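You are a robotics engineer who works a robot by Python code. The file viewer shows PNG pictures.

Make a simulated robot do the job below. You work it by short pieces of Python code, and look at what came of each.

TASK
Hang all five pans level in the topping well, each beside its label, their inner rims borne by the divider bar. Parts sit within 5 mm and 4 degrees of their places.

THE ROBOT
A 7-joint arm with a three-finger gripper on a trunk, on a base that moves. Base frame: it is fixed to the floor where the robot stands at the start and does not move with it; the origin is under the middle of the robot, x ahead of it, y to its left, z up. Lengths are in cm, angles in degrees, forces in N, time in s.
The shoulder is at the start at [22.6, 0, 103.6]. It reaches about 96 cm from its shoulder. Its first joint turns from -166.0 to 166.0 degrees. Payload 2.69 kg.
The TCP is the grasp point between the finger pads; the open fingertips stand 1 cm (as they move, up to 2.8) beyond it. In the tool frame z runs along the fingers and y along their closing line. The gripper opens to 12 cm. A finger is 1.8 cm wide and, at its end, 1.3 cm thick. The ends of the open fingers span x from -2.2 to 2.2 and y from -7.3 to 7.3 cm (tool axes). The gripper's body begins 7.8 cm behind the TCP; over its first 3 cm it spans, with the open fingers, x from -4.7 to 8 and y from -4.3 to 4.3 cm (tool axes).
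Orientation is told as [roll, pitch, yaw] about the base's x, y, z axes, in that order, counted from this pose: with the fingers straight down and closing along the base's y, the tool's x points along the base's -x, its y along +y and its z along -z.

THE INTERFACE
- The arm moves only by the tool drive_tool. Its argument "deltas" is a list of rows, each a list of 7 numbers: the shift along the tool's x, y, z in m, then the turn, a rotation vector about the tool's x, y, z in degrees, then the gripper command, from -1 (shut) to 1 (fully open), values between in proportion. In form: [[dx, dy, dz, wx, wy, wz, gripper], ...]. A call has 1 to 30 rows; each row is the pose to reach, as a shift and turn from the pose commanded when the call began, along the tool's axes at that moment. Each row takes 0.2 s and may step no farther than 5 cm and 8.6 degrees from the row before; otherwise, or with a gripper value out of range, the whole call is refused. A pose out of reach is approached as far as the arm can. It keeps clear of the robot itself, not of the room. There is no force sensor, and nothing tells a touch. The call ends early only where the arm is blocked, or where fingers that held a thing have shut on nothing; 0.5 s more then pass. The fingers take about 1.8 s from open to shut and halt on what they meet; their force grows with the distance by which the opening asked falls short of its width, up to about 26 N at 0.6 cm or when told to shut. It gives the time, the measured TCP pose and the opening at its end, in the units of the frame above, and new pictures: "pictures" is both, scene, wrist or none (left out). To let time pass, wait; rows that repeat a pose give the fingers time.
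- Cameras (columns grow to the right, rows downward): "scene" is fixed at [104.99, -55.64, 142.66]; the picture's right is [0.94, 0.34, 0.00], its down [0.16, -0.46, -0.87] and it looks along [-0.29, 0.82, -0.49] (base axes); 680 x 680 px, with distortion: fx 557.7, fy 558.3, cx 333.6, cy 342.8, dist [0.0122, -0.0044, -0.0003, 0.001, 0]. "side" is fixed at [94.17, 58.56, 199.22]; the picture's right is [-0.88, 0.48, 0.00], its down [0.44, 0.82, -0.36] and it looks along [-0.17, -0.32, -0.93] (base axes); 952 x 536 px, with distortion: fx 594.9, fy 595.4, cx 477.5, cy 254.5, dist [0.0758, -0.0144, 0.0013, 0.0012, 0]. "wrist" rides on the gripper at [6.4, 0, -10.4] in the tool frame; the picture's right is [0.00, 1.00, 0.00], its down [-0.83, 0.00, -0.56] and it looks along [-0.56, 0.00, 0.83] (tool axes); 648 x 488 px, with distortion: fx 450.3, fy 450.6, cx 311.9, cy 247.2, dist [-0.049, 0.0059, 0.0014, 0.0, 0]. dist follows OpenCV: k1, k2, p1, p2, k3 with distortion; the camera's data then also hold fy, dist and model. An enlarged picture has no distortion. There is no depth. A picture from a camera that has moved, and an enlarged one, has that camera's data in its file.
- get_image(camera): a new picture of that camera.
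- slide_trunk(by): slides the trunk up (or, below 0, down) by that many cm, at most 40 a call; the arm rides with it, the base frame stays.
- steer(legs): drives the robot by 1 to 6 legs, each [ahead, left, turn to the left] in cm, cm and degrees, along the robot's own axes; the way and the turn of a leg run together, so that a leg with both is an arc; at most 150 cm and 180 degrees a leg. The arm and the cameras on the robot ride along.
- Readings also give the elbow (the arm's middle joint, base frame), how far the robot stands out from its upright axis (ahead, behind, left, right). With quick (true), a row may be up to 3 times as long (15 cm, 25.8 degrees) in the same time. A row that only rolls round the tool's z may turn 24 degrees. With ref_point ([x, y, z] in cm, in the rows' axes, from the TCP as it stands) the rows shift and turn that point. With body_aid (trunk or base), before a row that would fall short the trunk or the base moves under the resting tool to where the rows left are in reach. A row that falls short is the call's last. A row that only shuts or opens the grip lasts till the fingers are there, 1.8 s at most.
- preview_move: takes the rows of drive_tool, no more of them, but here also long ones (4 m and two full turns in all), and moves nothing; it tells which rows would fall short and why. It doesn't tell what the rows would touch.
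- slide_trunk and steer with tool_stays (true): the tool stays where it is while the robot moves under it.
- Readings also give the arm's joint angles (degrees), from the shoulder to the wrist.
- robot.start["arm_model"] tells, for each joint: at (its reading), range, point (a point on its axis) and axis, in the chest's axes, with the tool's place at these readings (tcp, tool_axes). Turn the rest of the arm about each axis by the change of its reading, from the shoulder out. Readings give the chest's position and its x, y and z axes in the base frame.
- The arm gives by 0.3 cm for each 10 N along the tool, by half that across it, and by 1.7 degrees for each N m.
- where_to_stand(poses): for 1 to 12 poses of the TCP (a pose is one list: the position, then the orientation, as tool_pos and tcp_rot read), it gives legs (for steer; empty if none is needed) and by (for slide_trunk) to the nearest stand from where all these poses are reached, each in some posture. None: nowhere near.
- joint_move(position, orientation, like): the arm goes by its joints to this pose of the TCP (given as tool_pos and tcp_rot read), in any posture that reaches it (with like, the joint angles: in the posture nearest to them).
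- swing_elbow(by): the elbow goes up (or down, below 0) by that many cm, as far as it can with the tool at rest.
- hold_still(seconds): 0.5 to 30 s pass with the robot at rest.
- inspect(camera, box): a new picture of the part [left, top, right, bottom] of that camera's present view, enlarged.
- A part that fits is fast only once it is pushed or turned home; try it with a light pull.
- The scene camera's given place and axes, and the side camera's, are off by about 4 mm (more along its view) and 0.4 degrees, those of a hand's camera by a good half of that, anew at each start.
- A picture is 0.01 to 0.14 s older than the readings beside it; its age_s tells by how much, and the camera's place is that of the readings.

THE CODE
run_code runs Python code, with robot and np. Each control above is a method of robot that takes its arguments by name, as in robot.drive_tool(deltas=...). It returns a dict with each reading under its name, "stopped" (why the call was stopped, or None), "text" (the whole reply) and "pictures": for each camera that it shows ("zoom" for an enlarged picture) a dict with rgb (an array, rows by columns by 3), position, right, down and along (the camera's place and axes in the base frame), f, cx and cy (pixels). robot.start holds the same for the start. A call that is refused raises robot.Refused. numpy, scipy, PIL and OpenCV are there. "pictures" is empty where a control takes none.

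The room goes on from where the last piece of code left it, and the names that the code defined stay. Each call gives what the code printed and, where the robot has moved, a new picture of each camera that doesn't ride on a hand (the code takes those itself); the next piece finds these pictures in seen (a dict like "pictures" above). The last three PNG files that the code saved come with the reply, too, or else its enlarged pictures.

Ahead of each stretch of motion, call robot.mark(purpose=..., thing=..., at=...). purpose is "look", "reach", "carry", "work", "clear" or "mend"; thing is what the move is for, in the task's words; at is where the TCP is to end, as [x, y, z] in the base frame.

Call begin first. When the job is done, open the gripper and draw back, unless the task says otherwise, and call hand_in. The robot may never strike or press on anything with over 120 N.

Request:
begin()

```text
The code runs in /workdir/runs/start0.
clock: 0.0
tool_pos: [52.51, -10.04, 105.77]
tcp_rot: [0.0, 0.0, 0.0]
width: 11.99
joint angles: [-53.0, 114.0, 57.0, 122.6, 51.5, 101.6, 99.1]
elbow: [44.31, 23.71, 120.14]
trunk travel left (down, up): [-61.3, 0.0]
robot x, y, heading: [-0.22, -0.03, -0.2]
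stands out: [57.2, 30.6, 30.6, 30.6]
chest position: [12.57, 0.07, 103.62]
chest axes: [[1.0, 0.0, 0.0], [0.0, 1.0, 0.0], [0.0, 0.0, 1.0]]
at 0 s; pictures: scene, side
```

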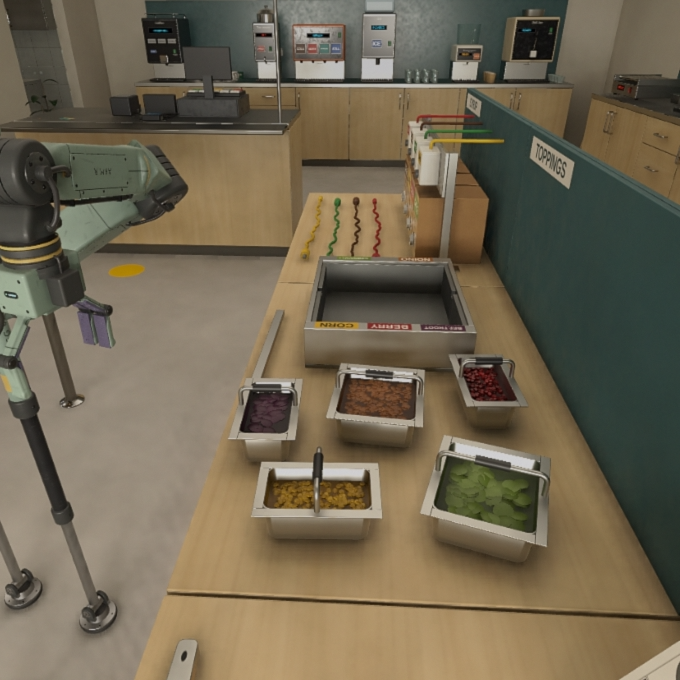

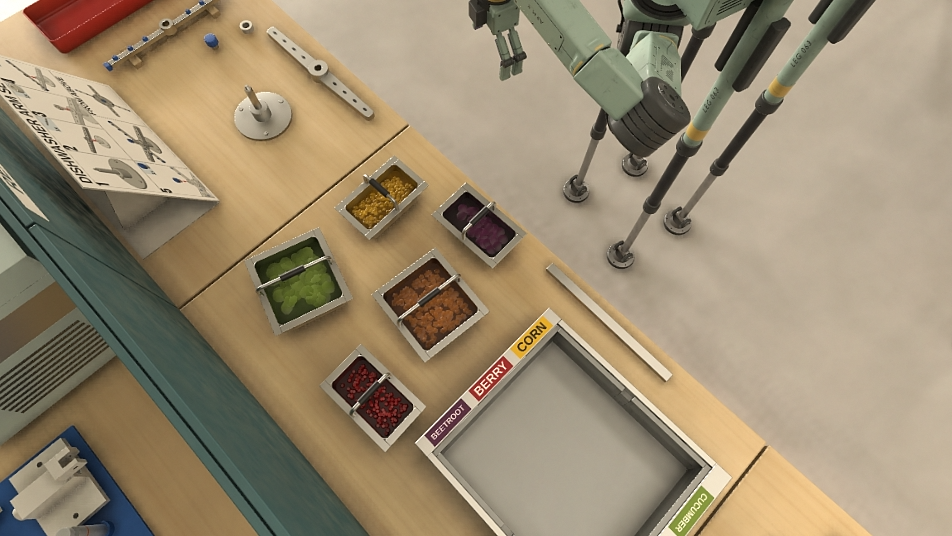

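```python
print(robot.start.keys())
print(robot.start['arm_model'])
for k,v in robot.start['pictures'].items():
    print(k,{a:b for a,b in v.items() if a!='rgb'})
r=robot.inspect(camera='side',box=[400,240,760,536])
print(r['text'])
print({a:b for a,b in r['pictures']['zoom'].items() if a!='rgb'}, r['pictures']['zoom']['rgb'].shape)
r=robot.inspect(camera='scene',box=[240,220,500,400])
r=robot.inspect(camera='scene',box=[220,330,570,580])
```

```text
dict_keys(['stopped', 'text', 'clock', 'tool_pos', 'tcp_rot', 'width', 'joint angles', 'elbow', 'trunk travel left (down, up)', 'robot x, y, heading', 'stands out', 'chest position', 'chest axes', 'pictures', 'arm_model'])
{'at': [-52.95, 113.95, 56.98, 122.64, 51.46, 101.56, 99.06], 'range': [[-164.0, 164.0], [-66.0, 124.0], [-147.0, 147.0], [2.0, 147.0], [-164.0, 164.0], [-115.0, 115.0], [-172.0, 172.0]], 'point': [[10.0, 0.0, 10.0], [10.0, 0.0, 0.0], [15.95, 7.88, 4.38], [31.71, 23.85, 16.37], [36.14, 13.58, 20.83], [39.92, -10.11, 25.74], [39.92, -10.11, 18.74]], 'axis': [[0.0, 0.0, -1.0], [0.7981, -0.6025, 0.0], [0.5506, 0.7294, 0.406], [0.64, -0.0566, -0.7662], [0.1543, -0.9675, 0.2004], [0.9875, 0.1575, 0.0], [0.0, 0.0, -1.0]], 'slides': [False, False, False, False, False, False, False], 'tcp': [39.92, -10.11, 2.2], 'tool_axes': [[-1.0, -0.0001, 0.0], [-0.0001, 1.0, 0.0], [0.0, 0.0, -1.0]]}
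scene {'position': array([104.99, -55.64, 142.66]), 'right': array([0.9413, 0.3377, 0.    ]), 'down': array([ 0.1644, -0.4584, -0.8734]), 'along': array([-0.2949,  0.8221, -0.487 ]), 'f': 557.7, 'cx': 333.6, 'cy': 342.8, 'fy': 558.3, 'dist': array([ 0.0122, -0.0044, -0.0003,  0.001 ,  0.    ]), 'model': 'radial', 'age_s': 0.035}
wrist {'position': array([ 46.2 , -10.16, 116.18]), 'right': array([-3.6e-03,  1.0e+00,  1.0e-04]), 'down': array([0.8307, 0.003 , 0.5567]), 'along': array([ 0.5567,  0.0021, -0.8307]), 'f': 450.3, 'cx': 311.9, 'cy': 247.2, 'fy': 450.6, 'dist': array([-0.049 ,  0.0059,  0.0014,  0.    ,  0.    ]), 'model': 'radial', 'age_s': 0.037}
side {'position': array([ 94.17,  58.56, 199.22]), 'right': array([-0.8797,  0.4756,  0.    ]), 'down': array([ 0.4434,  0.8202, -0.3616]), 'along': array([-0.172 , -0.3181, -0.9323]), 'f': 594.9, 'cx': 477.5, 'cy': 254.5, 'fy': 595.4, 'dist': array([ 0.0758, -0.0144,  0.0013,  0.0012,  0.    ]), 'model': 'radial', 'age_s': 0.036}
1.85 times; it has an f, cx and cy of its own
{'position': array([ 94.17,  58.56, 199.22]), 'right': array([-0.8797,  0.4756,  0.    ]), 'down': array([ 0.4434,  0.8202, -0.3616]), 'along': array([-0.172 , -0.3181, -0.9323]), 'f': 1098.3, 'cx': 291.1, 'cy': 26.7, 'age_s': 0.036} (537, 952, 3)
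at 0 s; pictures: 002_zoom.png, 003_zoom.png, 004_zoom.png
```

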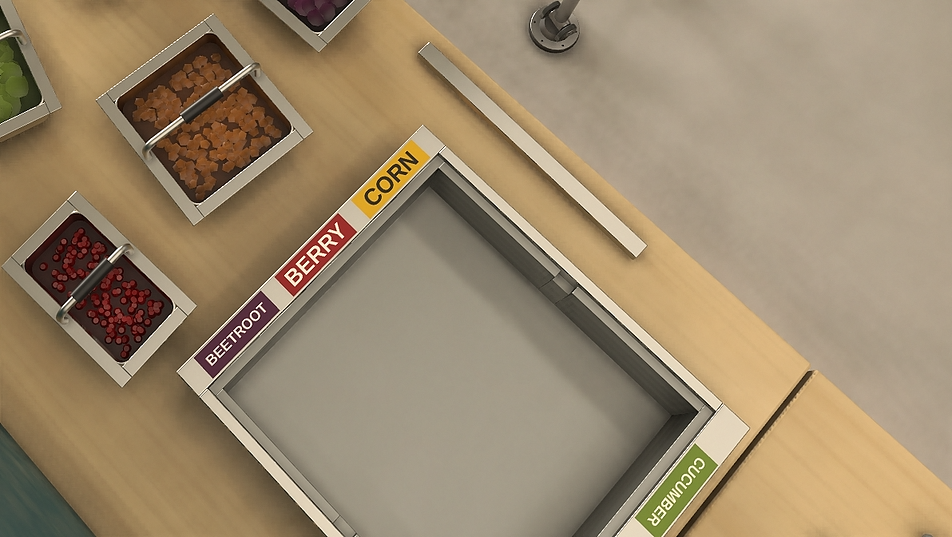

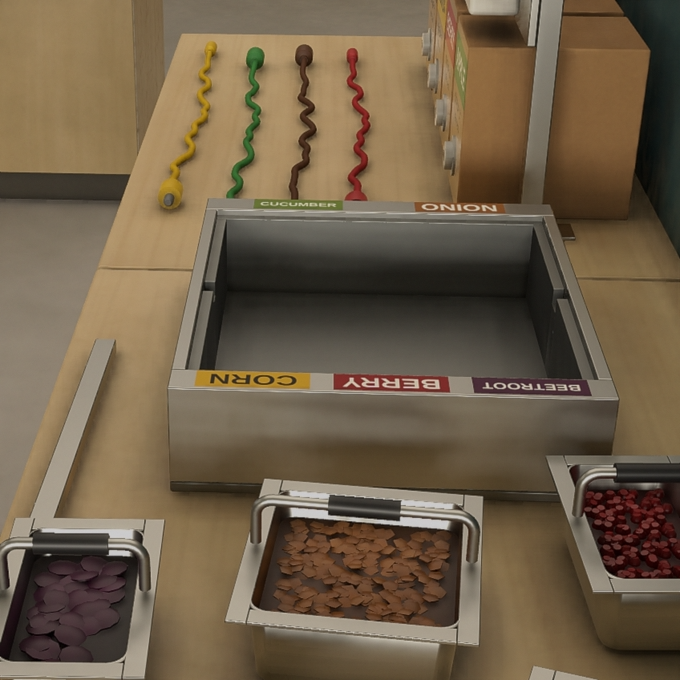

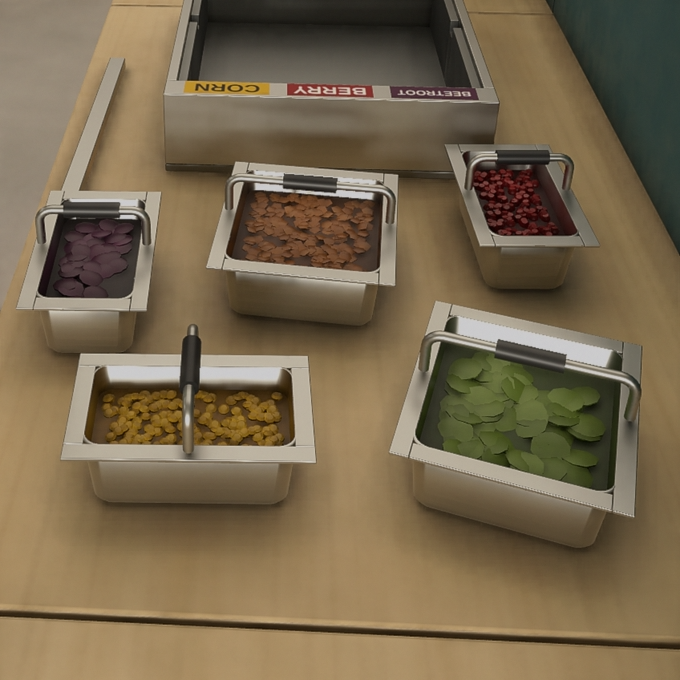

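```python
import cv2, pickle
from PIL import Image
Z={}
def zoom(name,cam,box):
    r=robot.inspect(camera=cam,box=box)
    p=r['pictures']['zoom']; Z[name]=p
    Image.fromarray(p['rgb']).save(name+'.png')
    print(name,r['text'],p['f'],p['cx'],p['cy'],p['rgb'].shape)
    return p
def ray(p,uv):
    u,v=uv
    if 'dist' in p:
        K=np.array([[p['f'],0,p['cx']],[0,p.get('fy',p['f']),p['cy']],[0,0,1]])
        x,y=cv2.undistortPoints(np.array([[[u,v]]],float),K,np.array(p['dist'],float))[0,0]
    else:
        x=(u-p['cx'])/p['f'];y=(v-p['cy'])/p['f']
    d=np.array(p['along'])+x*np.array(p['right'])+y*np.array(p['down'])
    return np.array(p['position'],float),d/np.linalg.norm(d)
def proj(p,P):
    P=np.atleast_2d(np.array(P,float))-np.array(p['position'])
    c=np.stack([P@p['right'],P@p['down'],P@p['along']],1)
    if 'dist' in p:
        K=np.array([[p['f'],0,p['cx']],[0,p.get('fy',p['f']),p['cy']],[0,0,1]])
        return cv2.projectPoints(c,np.zeros(3),np.zeros(3),K,np.array(p['dist'],float))[0][:,0]
    return c[:,:2]/c[:,2:]*p['f']+[p['cx'],p['cy']]
def onz(p,uv,z):
    o,d=ray(p,uv);return o+d*(z-o[2])/d[2]
def tri(*obs):
    A=np.zeros((3,3));b=np.zeros(3);R=[]
    for p,uv in obs:
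        o,d=ray(p,uv);M=np.eye(3)-np.outer(d,d);A+=M;b+=M@o;R.append((o,M))
    X=np.linalg.solve(A,b)
    return X,[float(np.linalg.norm(M@(X-o))) for o,M in R]
np.set_printoptions(precision=2,suppress=True)
zoom('sd_notch','side',[560,310,740,500])
zoom('sc_wl','scene',[290,240,400,380])
zoom('sc_wr','scene',[390,240,500,380])
```

```text
sd_notch 2.87 times; it has an f, cx and cy of its own 1706.5 -11.0 -156.4 (537, 952, 3)
sc_wl 4.86 times; it has an f, cx and cy of its own 2711.5 284.5 499.1 (680, 680, 3)
sc_wr 4.87 times; it has an f, cx and cy of its own 2714.7 -201.5 499.2 (680, 680, 3)
at 0 s; pictures: sd_notch.png, sc_wl.png, sc_wr.png
```

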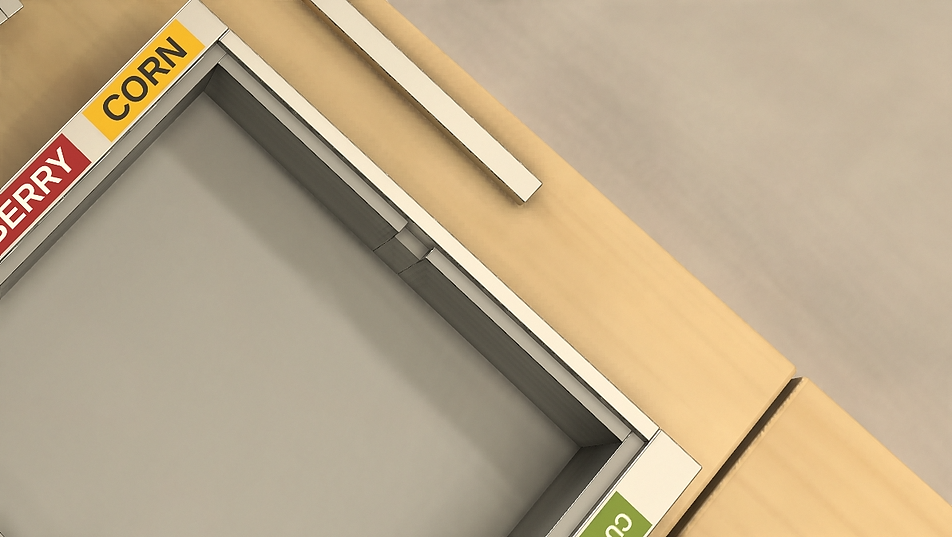

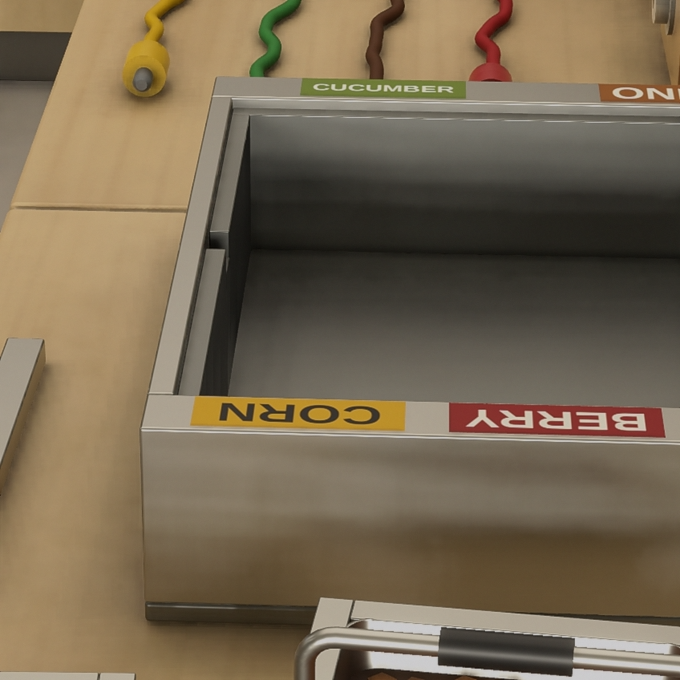

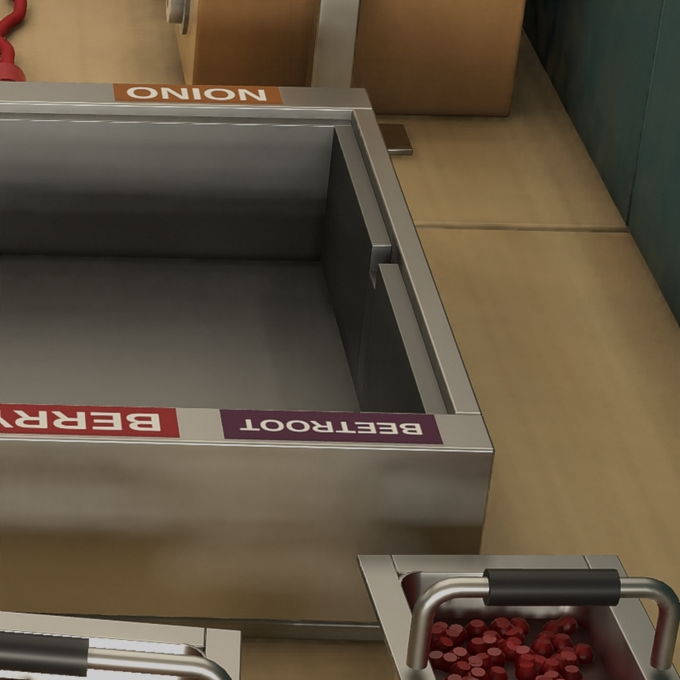

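```python
zoom('sd_well','side',[400,240,760,536])
zoom('sd_pans1','side',[320,140,560,290])
zoom('sd_pans2','side',[230,220,500,370])
zoom('sd_pans3','side',[300,320,560,465])
Wp=robot.start['pictures']['wrist']
Image.fromarray(Wp['rgb']).save('w0.png')
a=Z['sd_well'];l=Z['sc_wl'];r=Z['sc_wr']
print('well near-left (corn) outer',tri((a,(423,125)),(l,(141,428))))
print('well near-right (beet) outer',tri((a,(177,372)),(r,(494,449))))
print('well far-left outer',tri((a,(749,428)),(l,(216,77))))
print('bar end top',tri((Z['sd_notch'],(542,184)),(l,(7,338))),tri((Z['sd_notch'],(525,202)),(l,(43,339))))
```

```text
sd_well 1.85 times; it has an f, cx and cy of its own 1098.3 291.1 26.7 (537, 952, 3)
sd_pans1 3.59 times; it has an f, cx and cy of its own 2134.3 609.6 409.5 (537, 952, 3)
sd_pans2 3.56 times; it has an f, cx and cy of its own 2118.8 871.8 124.8 (537, 952, 3)
sd_pans3 3.68 times; it has an f, cx and cy of its own 2189.7 649.1 -234.3 (537, 952, 3)
well near-left (corn) outer (array([66.29, 37.03, 89.85]), [0.8979806172526198, 0.8979806172526319])
well near-right (beet) outer (array([99.47, 47.05, 90.02]), [0.8385880119678708, 0.8385880119678747])
well far-left outer (array([54.47, 76.83, 89.92]), [0.9915816932206677, 0.9915816932206756])
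bar end top (array([49.99, 58.25, 81.65]), [1.009834164558461, 1.0098341645584665]) (array([51.77, 58.72, 81.69]), [0.9765485674065307, 0.9765485674065298])
at 0 s; pictures: sd_pans2.png, sd_pans3.png, w0.png
```

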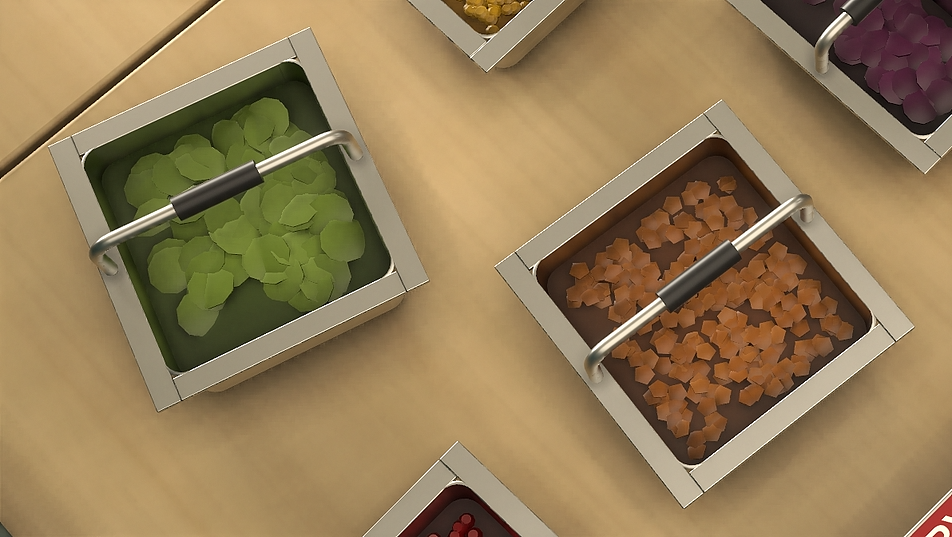

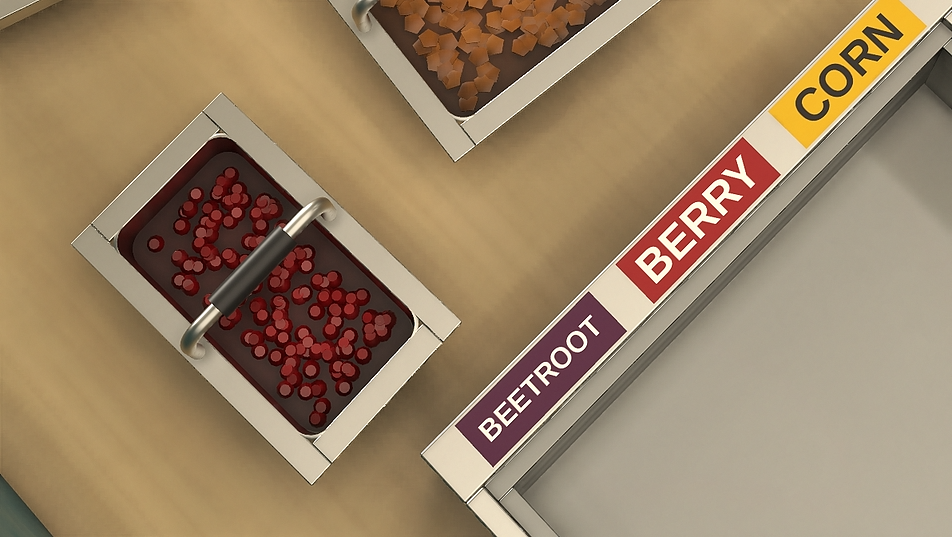

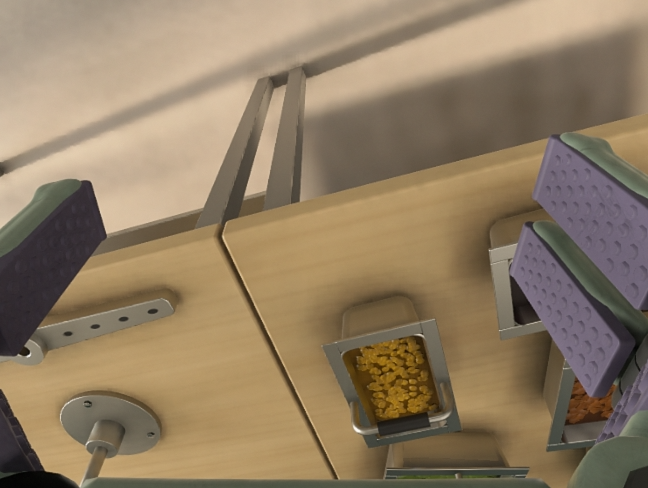

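View /workdir/runs/start0/sd_pans1.png

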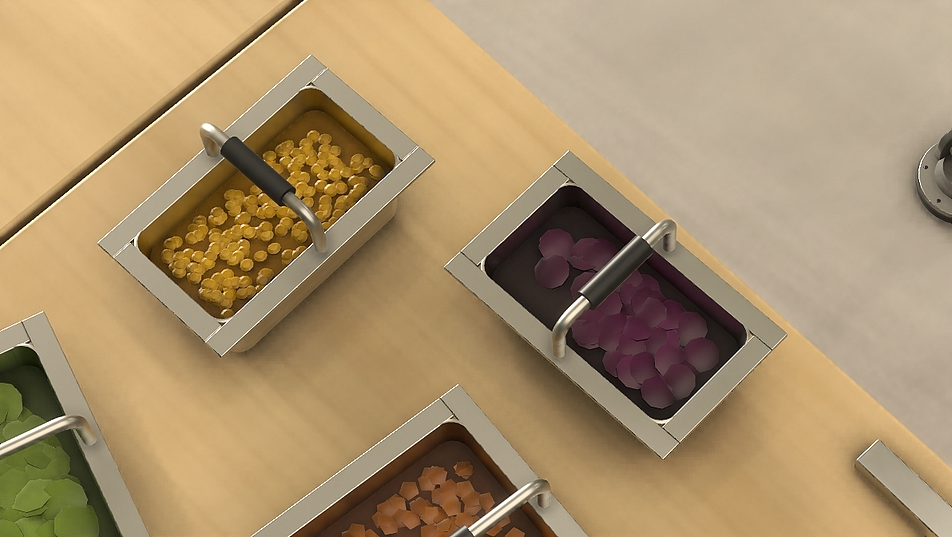

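```python
zoom('sc_corn','scene',[243,420,393,560])
zoom('sc_cuc','scene',[412,425,562,570])
zoom('sc_beet','scene',[215,360,325,470])
```

```text
sc_corn 4.54 times; it has an f, cx and cy of its own 2529.3 410.9 -326.4 (680, 680, 3)
sc_cuc 4.55 times; it has an f, cx and cy of its own 2537.6 -355.7 -361.9 (680, 680, 3)
sc_beet 6.18 times; it has an f, cx and cy of its own 3446.4 733.1 -105.7 (680, 680, 3)
at 0 s; pictures: sc_corn.png, sc_cuc.png, sc_beet.png
```

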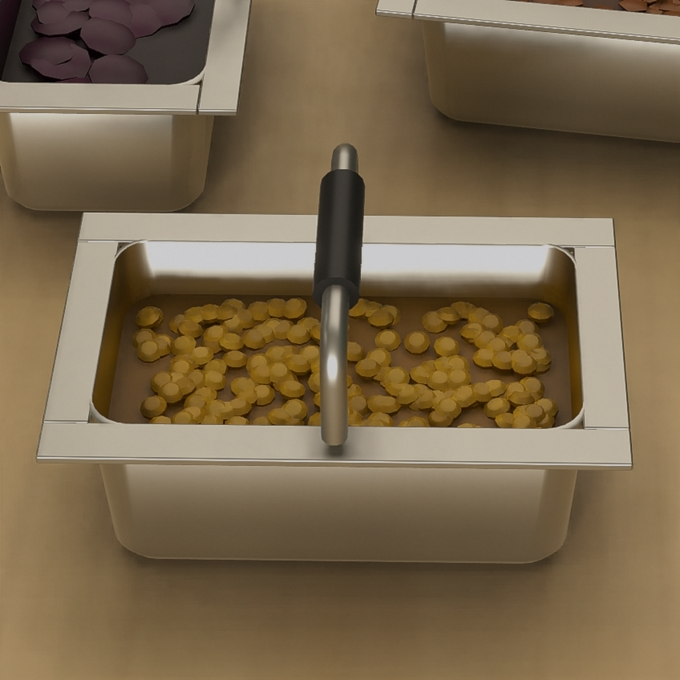

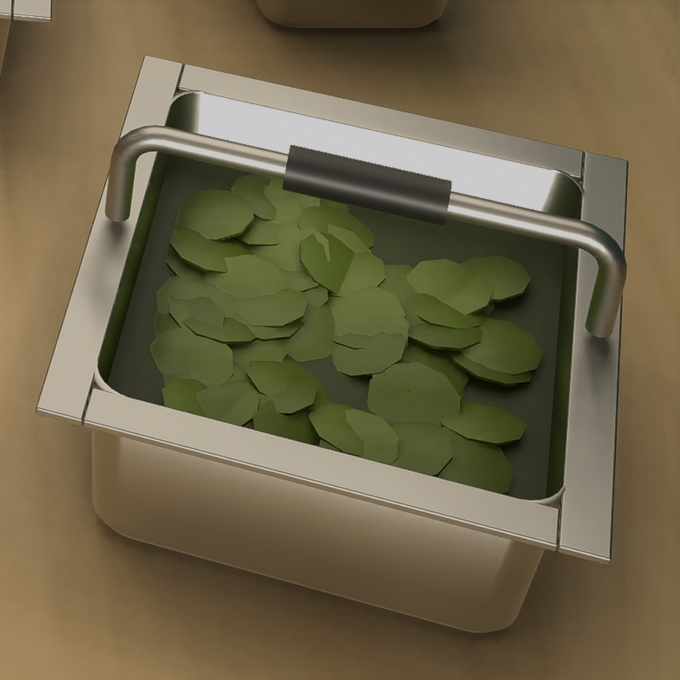

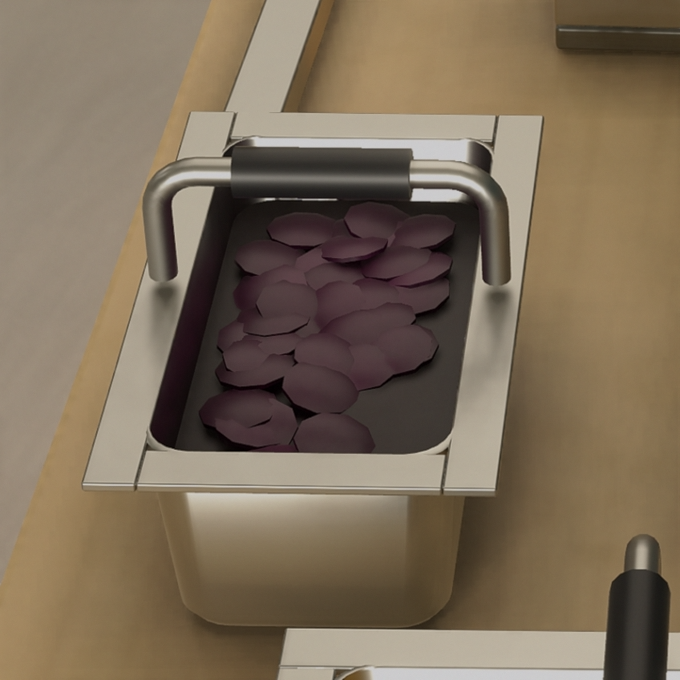

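```python
zoom('sc_oni','scene',[318,345,433,460])
zoom('sc_ber','scene',[432,335,547,450])
zoom('w0_corn','wrist',[300,230,640,488])
```

```text
sc_oni 5.92 times; it has an f, cx and cy of its own 3299.0 92.4 -12.9 (680, 680, 3)
sc_ber 5.92 times; it has an f, cx and cy of its own 3303.8 -581.3 46.0 (680, 680, 3)
w0_corn 1.82 times; it has an f, cx and cy of its own 821.5 24.2 32.8 (488, 648, 3)
at 0 s; pictures: sc_oni.png, sc_ber.png, w0_corn.png
```

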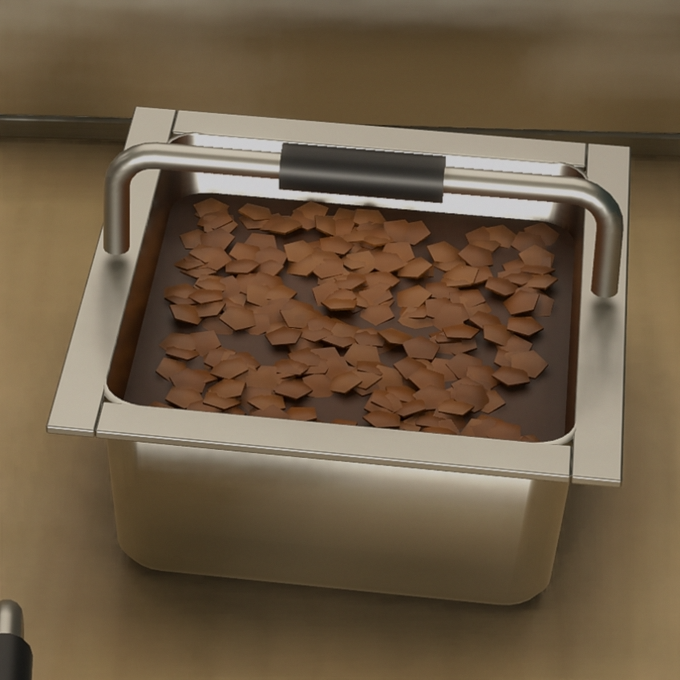

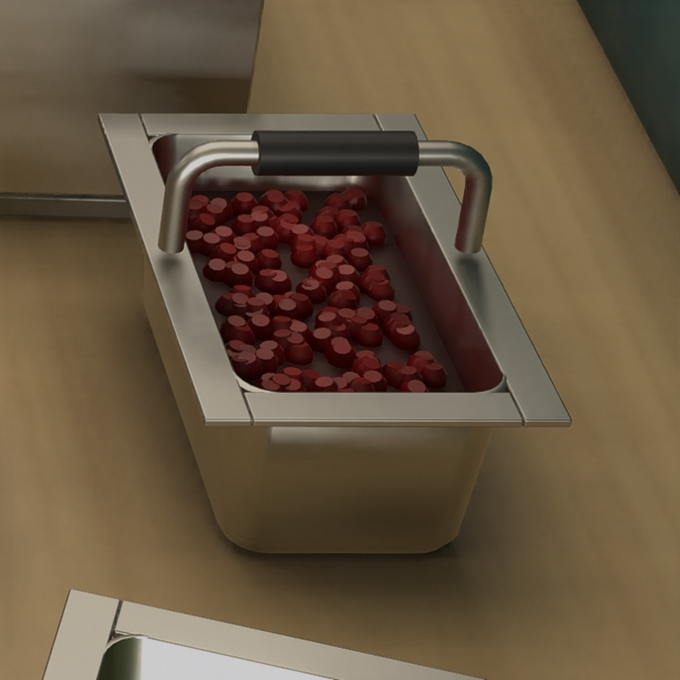

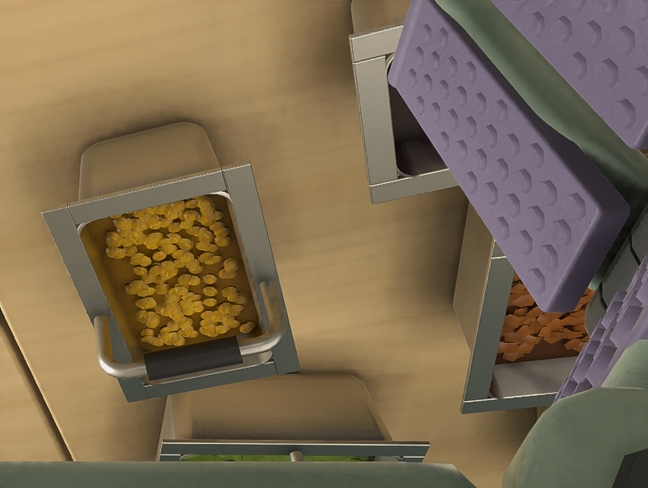

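```python
zoom('sc_grip','scene',[30,260,140,370])
zoom('sd_grip','side',[430,0,590,95])
zoom('sd_bar','side',[520,250,700,395])
```

```text
sc_grip 6.19 times; it has an f, cx and cy of its own 3454.1 1877.8 511.4 (680, 680, 3)
sd_grip 5.76 times; it has an f, cx and cy of its own 3428.1 290.7 1448.5 (537, 952, 3)
sd_bar 3.72 times; it has an f, cx and cy of its own 2214.8 -12.2 16.8 (537, 952, 3)
at 0 s; pictures: sc_grip.png, sd_grip.png, sd_bar.png
```

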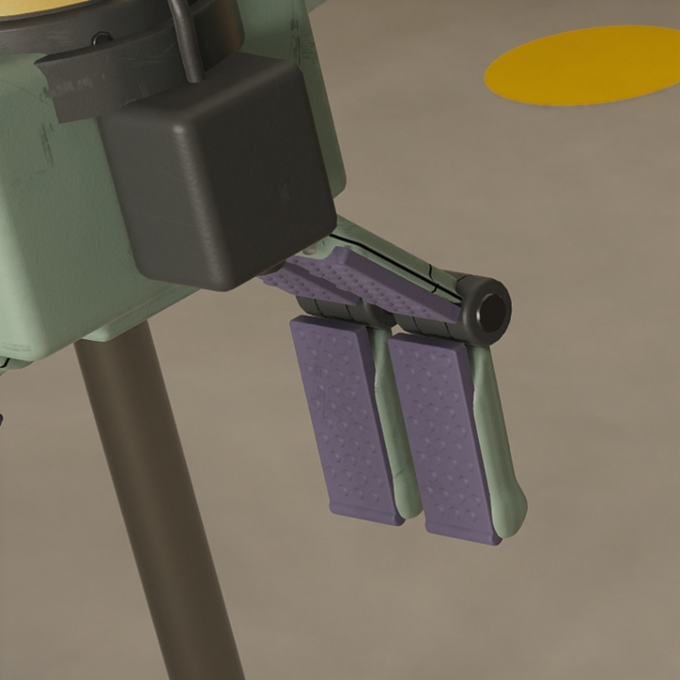

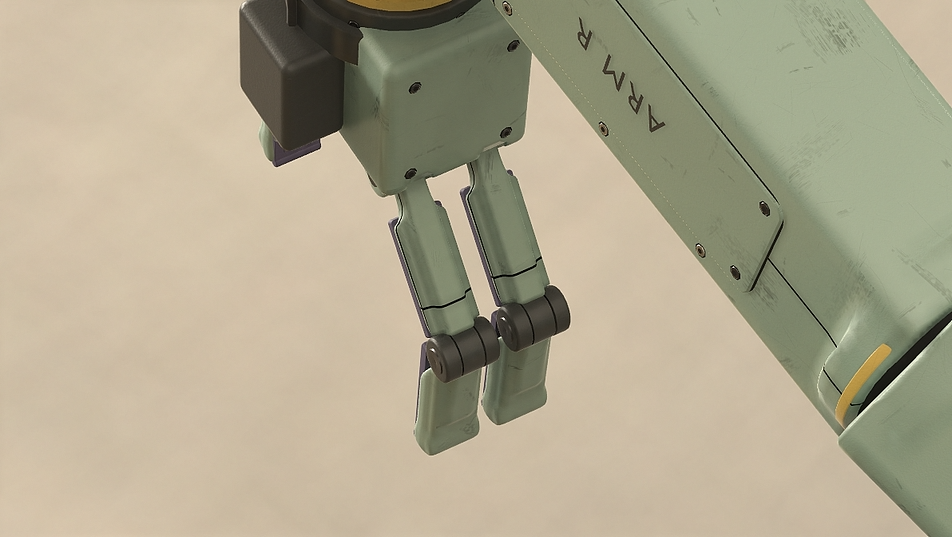

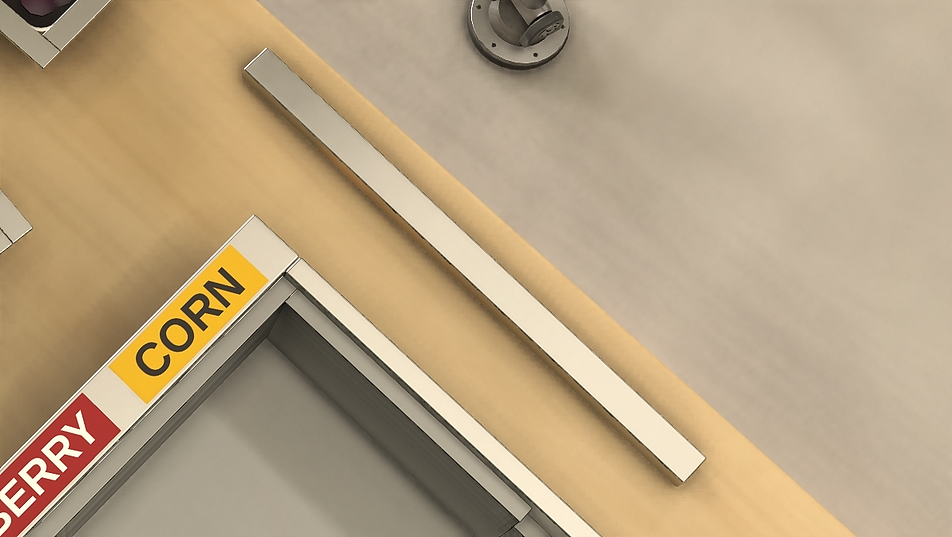

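```python
from scipy.spatial.transform import Rotation as Rot
from scipy.optimize import least_squares
def camof(n): return {'sc':'scene','sd':'side'}.get(n[:2],'wrist')
def corr(p,e):
    R=np.stack([p['right'],p['down'],p['along']],1)
    U,_,Vt=np.linalg.svd(R);R=U@Vt
    R2=R@Rot.from_rotvec(np.radians(e[3:])).as_matrix()
    q=dict(p);q['position']=np.array(p['position'])+R@e[:3];q['right'],q['down'],q['along']=R2.T
    return q
P0={};SIG={}
def par(n,v,s=None):
    P0[n]=v
    if s: SIG[n]=(v,s)
for c,s in (('scene',1),('side',1),('wrist',.6)):
    for i in range(6): par(f'{c}{i}',0.,s*[.3,.3,.5,.3,.3,.3][i])
for n,(x,y,a) in dict(corn=(80,0,20),beet=(67,15,20),cuc=(105,10,5),oni=(84,23,12),ber=(101,32,20),well=(77,62,16),bar=(55,42,16)).items():
    par(n+'x',x);par(n+'y',y);par(n+'a',a)
for n,v in dict(sw=10.8,sl=17.6,lw=16.2,ll=17.6,zs=87,zl=87,WW=34.6,WL=41.5,wz=90,IW=32.5,IL=35.5,bw=1.8,bl=32,bz=81.6).items(): par(n,v)
SG=dict(NL=(-1,-1),NR=(1,-1),FR=(1,1),FL=(-1,1))
def loc(P,n,u,v,z):
    a=np.radians(P[n+'a']);return np.array([P[n+'x']+u*np.cos(a)-v*np.sin(a),P[n+'y']+u*np.sin(a)+v*np.cos(a),z])
def pt(P,n,c):
    if callable(c): return c(P)
    su,sv=SG[c[-2:]]
    if n=='corn': return loc(P,n,su*P['sl']/2,sv*P['sw']/2,P['zs'])
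    if n in('beet','ber'): return loc(P,n,su*P['sw']/2,sv*P['sl']/2,P['zs'])
    if n in('cuc','oni'): return loc(P,n,su*P['lw']/2,sv*P['ll']/2,P['zl'])
    if n=='bar': return loc(P,n,su*P['bw']/2,sv*P['bl']/2,P['bz'])
    if n=='well':
        if c[0]=='i': return loc(P,n,su*P['IW']/2,sv*P['IL']/2,P['wz'])
        return loc(P,n,su*P['WW']/2,sv*P['WL']/2,P['wz'])
OBS=[]
def ob(img,n,**k):
    for c,uv in k.items(): OBS.append((img,n,c,uv))
ob('sc_corn','corn',NL=(37,458),NR=(632,464),FR=(613,218),FL=(82,212))
ob('sd_pans1','corn',NL=(310,55),NR=(98,243),FR=(221,356),FL=(435,160))
ob('w0_corn','corn',NL=(42,212),FL=(249,164),NR=(128,402),FR=(300,372))
ob('sc_beet','beet',NL=(82,485),NR=(496,490),FR=(543,116),FL=(190,112))
ob('sd_pans1','beet',NL=(568,150),NR=(444,266),FR=(664,458),FL=(787,335))
ob('w0_corn','beet',NL=(350,36),NR=(372,203))
ob('sc_cuc','cuc',NL=(37,409),NR=(610,558),FR=(628,160),FL=(145,56))
ob('sd_pans2','cuc',NL=(309,27),NR=(49,146),FR=(159,411),FL=(429,281))
ob('sc_oni','oni',NL=(47,427),NR=(621,482),FR=(630,146),FL=(135,107))
ob('sd_pans2','oni',NL=(722,99),NR=(495,266),FR=(685,507),FL=(914,327))
ob('w0_corn','oni',NR=(461,412))
ob('sc_ber','ber',NL=(205,420),NR=(571,421),FR=(415,114),FL=(98,114))
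ob('sd_pans3','ber',NL=(221,93),NR=(71,244),FR=(312,484),FL=(461,323))
ob('sd_bar','well',NL=(254,214),iNL=(285,272));ob('sc_wl','well',NL=(141,428),FL=(216,77),iNL=(173,394),iFL=(233,98))
ob('sd_pans3','well',NR=(420,455),iNR=(483,487));ob('sc_wr','well',NR=(494,449),FR=(365,88),iNR=(455,413),iFR=(351,110))
ob('sd_notch','well',FL=(702,467),iFL=(647,441))
ob('sd_bar','bar',NL=(267,47),NR=(244,69),FR=(683,482),FL=(706,459));ob('sc_wl','bar',FL=(7,338),FR=(43,339))
EXTRA=[]
def cam(P,img): return corr(Z[img],np.array([P[camof(img)+str(i)] for i in range(6)]))
def solve(show=True):
    global P
    keys=list(P0)
    def res(x):
        Q=dict(zip(keys,x));C={};r=[]
        for img,n,c,uv in OBS:
            if img not in C: C[img]=cam(Q,img)
            r+=list((proj(C[img],pt(Q,n,c))[0]-uv)/1.2)
        for k,(v,s) in SIG.items(): r.append((Q[k]-v)/s)
        for f in EXTRA: r+=list(f(Q))
        return np.array(r)
    s=least_squares(res,[P0[k] for k in keys],loss='soft_l1',f_scale=2)
    P=dict(zip(keys,s.x));P0.update(P)
    sd=np.sqrt(np.diag(np.linalg.pinv(s.jac.T@s.jac)))
    if show:
        print('; '.join(f'{k} {v:.2f}±{e:.2f}' for k,v,e in zip(keys,s.x,sd)))
        r=s.fun[:2*len(OBS)].reshape(-1,2)*1.2
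        print('rms',np.sqrt((r**2).mean()))
        for o,e in zip(OBS,r):
            if np.linalg.norm(e)>2.5: print(o[0],o[1],o[2] if isinstance(o[2],str) else '',o[3],e)
solve()
```

```text
scene0 0.05±0.22; scene1 0.02±0.21; scene2 -0.12±0.30; scene3 -0.17±0.05; scene4 0.19±0.12; scene5 0.11±0.08; side0 0.33±0.27; side1 -0.15±0.26; side2 -0.11±0.40; side3 0.33±0.12; side4 0.32±0.11; side5 -0.07±0.13; wrist0 -0.00±0.16; wrist1 0.06±0.17; wrist2 0.23±0.23; wrist3 0.06±0.14; wrist4 -0.02±0.14; wrist5 0.06±0.14; cornx 83.54±0.19; corny -1.42±0.18; corna 18.65±0.16; beetx 68.56±0.19; beety 13.94±0.19; beeta 18.32±0.16; cucx 106.02±0.24; cucy 7.51±0.19; cuca -0.57±0.16; onix 85.13±0.21; oniy 24.36±0.21; onia 10.67±0.16; berx 102.57±0.26; bery 35.30±0.23; bera 19.35±0.17; wellx 76.60±0.25; welly 61.92±0.30; wella 16.44±0.14; barx 54.62±0.23; bary 43.03±0.26; bara 15.27±0.17; sw 10.56±0.04; sl 17.41±0.07; lw 15.96±0.06; ll 17.43±0.07; zs 86.55±0.25; zl 86.55±0.25; WW 34.80±0.14; WL 41.71±0.17; wz 89.67±0.25; IW 32.55±0.13; IL 35.30±0.15; bw 1.87±0.06; bl 32.24±0.14; bz 81.44±0.28
rms 0.6114568572128193
w0_corn corn FR (300, 372) [ 0.27 -2.67]
at 0 s; pictures: none, as the robot has not moved
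```

```python
def crop(name,box,s=4,out=None,marks=None,grid=True):
    im=Z[name]['rgb'];l,t,r,b=box
    c=cv2.resize(im[t:b,l:r],None,fx=s,fy=s,interpolation=cv2.INTER_CUBIC).copy()
    if grid:
        st=20 if s>=4 else 50
        for x in range((l//st+1)*st,r,st):
            X=int((x-l+.5)*s);cv2.line(c,(X,0),(X,8),(255,0,0),1);cv2.putText(c,str(x),(X-12,20),0,.4,(255,0,0),1)
        for y in range((t//st+1)*st,b,st):
            Y=int((y-t+.5)*s);cv2.line(c,(0,Y),(8,Y),(255,0,0),1);cv2.putText(c,str(y),(10,Y+4),0,.4,(255,0,0),1)
    if marks is not None:
        for u,v in marks: cv2.circle(c,(int((u-l+.5)*s),int((v-t+.5)*s)),2,(0,255,0),-1)
    if out: Image.fromarray(c).save(out+'.png')
    return c
zoom('sd_n1','side',[590,365,670,435])
zoom('sd_n2','side',[440,470,560,536])
zoom('sc_n2','scene',[430,270,480,320])
crop('sd_n1',(340,150,600,350),4,'a')
crop('sd_n2',(380,300,700,537),3,'b')
crop('sc_n2',(200,180,440,420),4,'c')
```

```text
sd_n1 7.74 times; it has an f, cx and cy of its own 4606.0 -691.3 -844.4 (537, 952, 3)
sd_n2 8.03 times; it has an f, cx and cy of its own 4775.0 298.3 -1686.3 (537, 952, 3)
sc_n2 13.61 times; it has an f, cx and cy of its own 7587.9 -1309.3 988.7 (680, 680, 3)
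at 0 s; pictures: a.png, b.png, c.png
```

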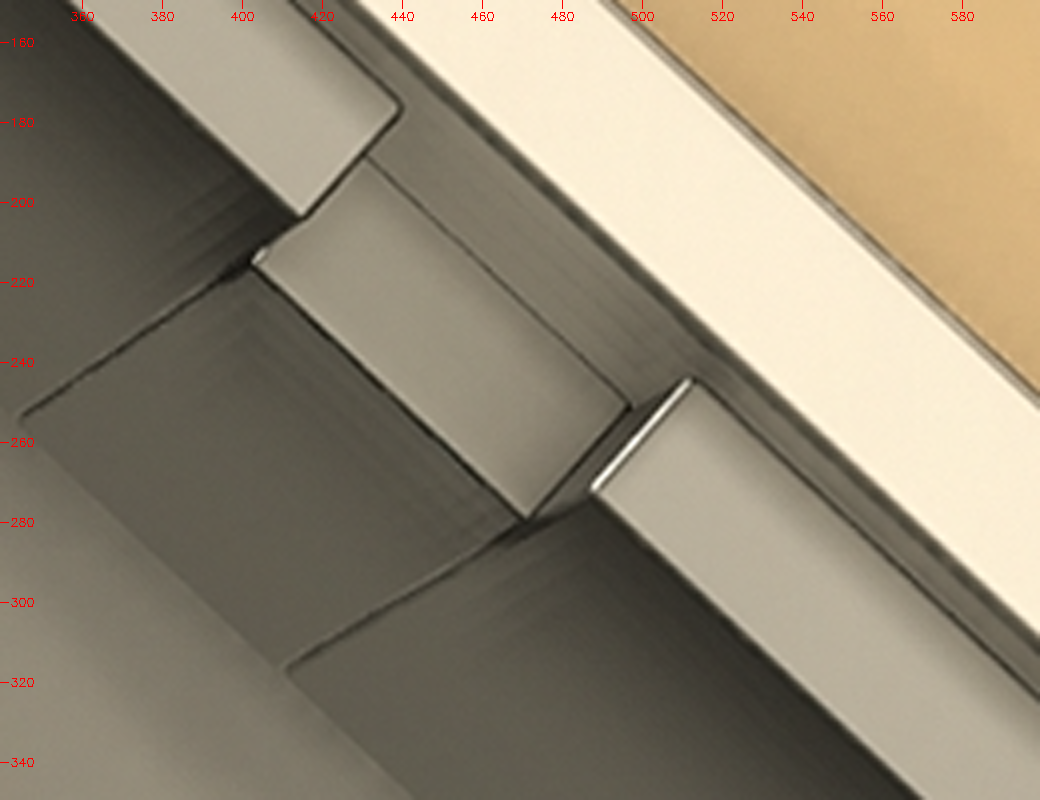

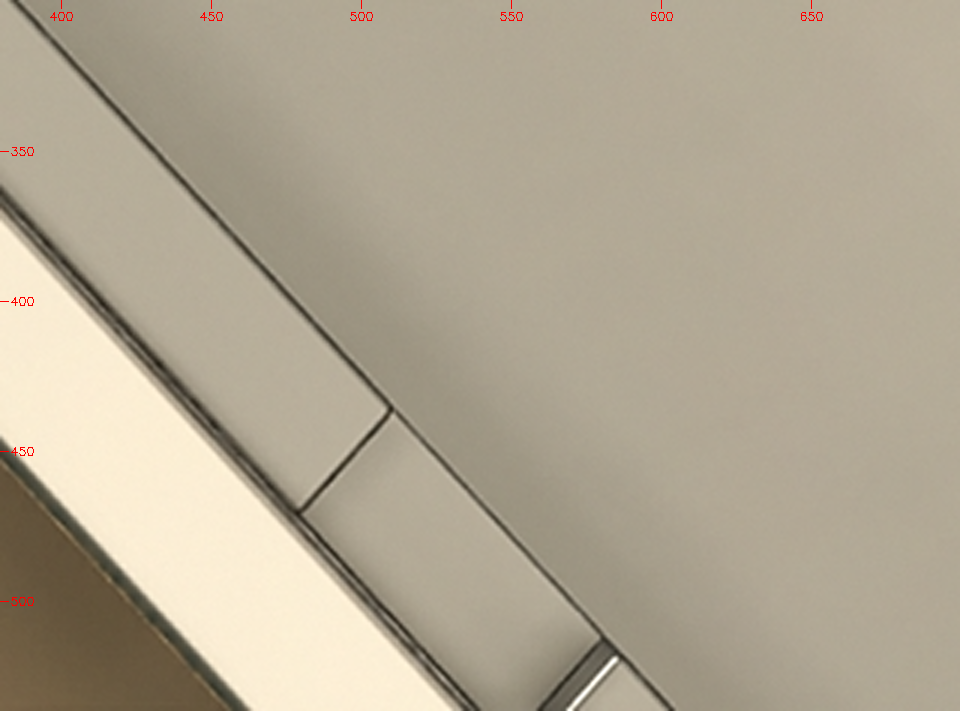

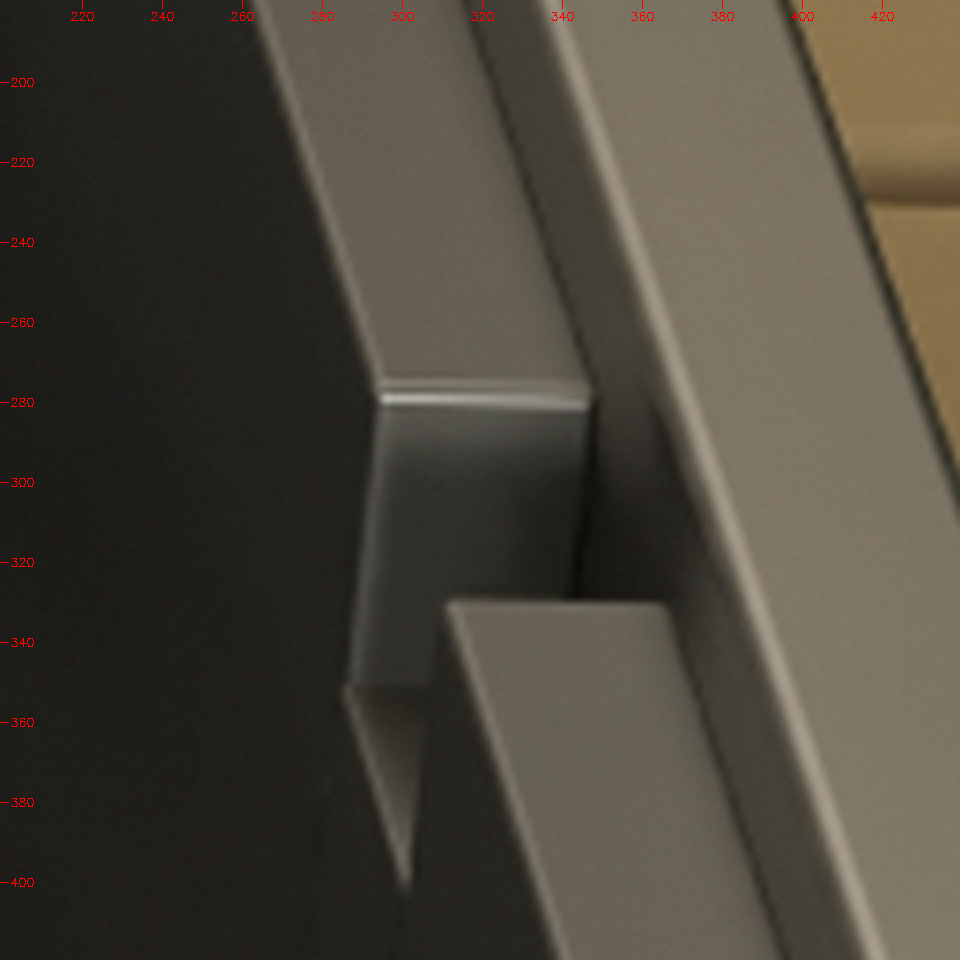

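```python
for n,v in dict(nv=0,nw=2.4,lz=89,nz=87.6,LW=30.6,tz=80,hzs=90.5,hzl=90.5,hl=4.5).items(): par(n,v)
def nt(su,sv,wall=False,z='lz'):
    return lambda P: loc(P,'well',su*(P['IW'] if wall else P['LW'])/2,P['nv']+sv*P['nw']/2,P[z])
def ob2(img,f,uv,n='x'): OBS.append((img,n,f,uv))
ob2('sd_n1',nt(-1,-1),(415,204));ob2('sd_n1',nt(-1,-1,True),(440,176.5));ob2('sd_n1',nt(-1,1),(486.5,271.5));ob2('sd_n1',nt(-1,1,True),(511.5,243.5))
ob2('sd_n1',nt(-1,-1,z='nz'),(401.5,214.5));ob2('sd_n1',nt(-1,1,z='nz'),(471,279.5));ob2('sd_n1',nt(-1,1,True,z='nz'),(496.5,251))
ob2('sd_n2',nt(1,-1),(510,436));ob2('sd_n2',nt(1,1),(585,517))
ob2('sc_n2',nt(1,1),(293.5,277));ob2('sc_n2',nt(1,1,True),(347,278));ob2('sc_n2',nt(1,-1),(311,329.5));ob2('sc_n2',nt(1,-1,True),(366,330.5))
ob2('sc_n2',nt(1,1,z='nz'),(286,352))
def hp(n,s):
    def f(P):
        z=P['hzl'] if n in('cuc','oni') else P['hzs']
        return loc(P,n,0,s*P['hl']/2,z) if n=='corn' else loc(P,n,s*P['hl']/2,0,z)
    return f
ob2('sc_beet',hp('beet',-1),(231,172));ob2('sc_beet',hp('beet',1),(411,174))
ob2('sc_oni',hp('oni',-1),(280,166));ob2('sc_oni',hp('oni',1),(444,180))
ob2('sc_ber',hp('ber',-1),(256,153));ob2('sc_ber',hp('ber',1),(417,153))
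ob2('sc_cuc',hp('cuc',-1),(287,168));ob2('sc_cuc',hp('cuc',1),(449,203))
ob2('sc_wl',lambda P:loc(P,'well',-P['WW']/2,-P['WL']/2,P['tz']),(146,620))
ob2('sc_wl',lambda P:loc(P,'bar',P['bw']/2,P['bl']/2,P['tz']),(46,364))
solve()
c=cam(P,'sd_bar')
print('table edge',onz(c,(262,0),P['tz']),onz(c,(850,537),P['tz']))
a=P['wella']
def places(P):
    g=(P['IW']-3*P['sw'])/4; G=(P['IW']-2*P['lw'])/3; v=P['sl']/2+(P['IL']-2*P['sl'])/6
    return dict(corn=(-(P['sw']+g),-v),ber=(0,-v),beet=(P['sw']+g,-v),cuc=(-(P['lw']+G)/2,v),oni=((P['lw']+G)/2,v))
print(places(P))
poses=[[*loc(P,'bar',0,0,83),0,0,P['bara']-90]]
for n in ('corn','beet','cuc','oni','ber'):
    poses.append([*loc(P,n,0,0,103),0,0,P[n+'a']-(90 if n=='corn' else 0)])
    poses.append([*loc(P,'well',*places(P)[n],105),0,0,a])
poses=[[float(x) for x in p] for p in poses]
print(robot.where_to_stand(poses=poses)['text'])
```

```text
scene0 0.06±0.22; scene1 0.04±0.21; scene2 -0.12±0.30; scene3 -0.16±0.05; scene4 0.20±0.12; scene5 0.12±0.07; side0 0.38±0.26; side1 -0.15±0.25; side2 -0.12±0.40; side3 0.33±0.11; side4 0.29±0.09; side5 -0.05±0.13; wrist0 -0.00±0.16; wrist1 0.07±0.17; wrist2 0.23±0.23; wrist3 0.06±0.14; wrist4 -0.03±0.14; wrist5 0.07±0.14; cornx 83.56±0.19; corny -1.43±0.18; corna 18.64±0.16; beetx 68.57±0.19; beety 13.94±0.19; beeta 18.32±0.16; cucx 106.04±0.24; cucy 7.50±0.19; cuca -0.59±0.16; onix 85.15±0.21; oniy 24.35±0.21; onia 10.65±0.16; berx 102.60±0.25; bery 35.29±0.23; bera 19.32±0.17; wellx 76.62±0.25; welly 61.91±0.30; wella 16.43±0.13; barx 54.67±0.23; bary 43.02±0.26; bara 15.23±0.17; sw 10.56±0.04; sl 17.41±0.07; lw 15.95±0.06; ll 17.43±0.07; zs 86.56±0.25; zl 86.56±0.25; WW 34.79±0.13; WL 41.68±0.17; wz 89.68±0.25; IW 32.47±0.13; IL 35.30±0.15; bw 1.89±0.05; bl 32.21±0.14; bz 81.48±0.28; nv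 -0.00±0.03; nw 2.19±0.02; lz 89.10±0.25; nz 87.67±0.26; LW 30.60±0.12; tz 80.15±0.28; hzs 90.32±0.25; hzl 90.29±0.25; hl 4.86±0.03
rms 0.7010756819766063
w0_corn corn FR (300, 372) [ 0.21 -2.64]
sc_ber x  (417, 153) [-3.03 -0.13]
table edge [56.33 24.23 80.15] [44.72 65.4  80.15]
{'corn': (np.float64(-10.756651954344296), np.float64(-8.785383715867958)), 'ber': (0, np.float64(-8.785383715867958)), 'beet': (np.float64(10.756651954344296), np.float64(-8.785383715867958)), 'cuc': (np.float64(-8.070832395525258), np.float64(8.785383715867958)), 'oni': (np.float64(8.070832395525258), np.float64(8.785383715867958))}
legs: None
by: None
at 0 s; pictures: scene, side
```

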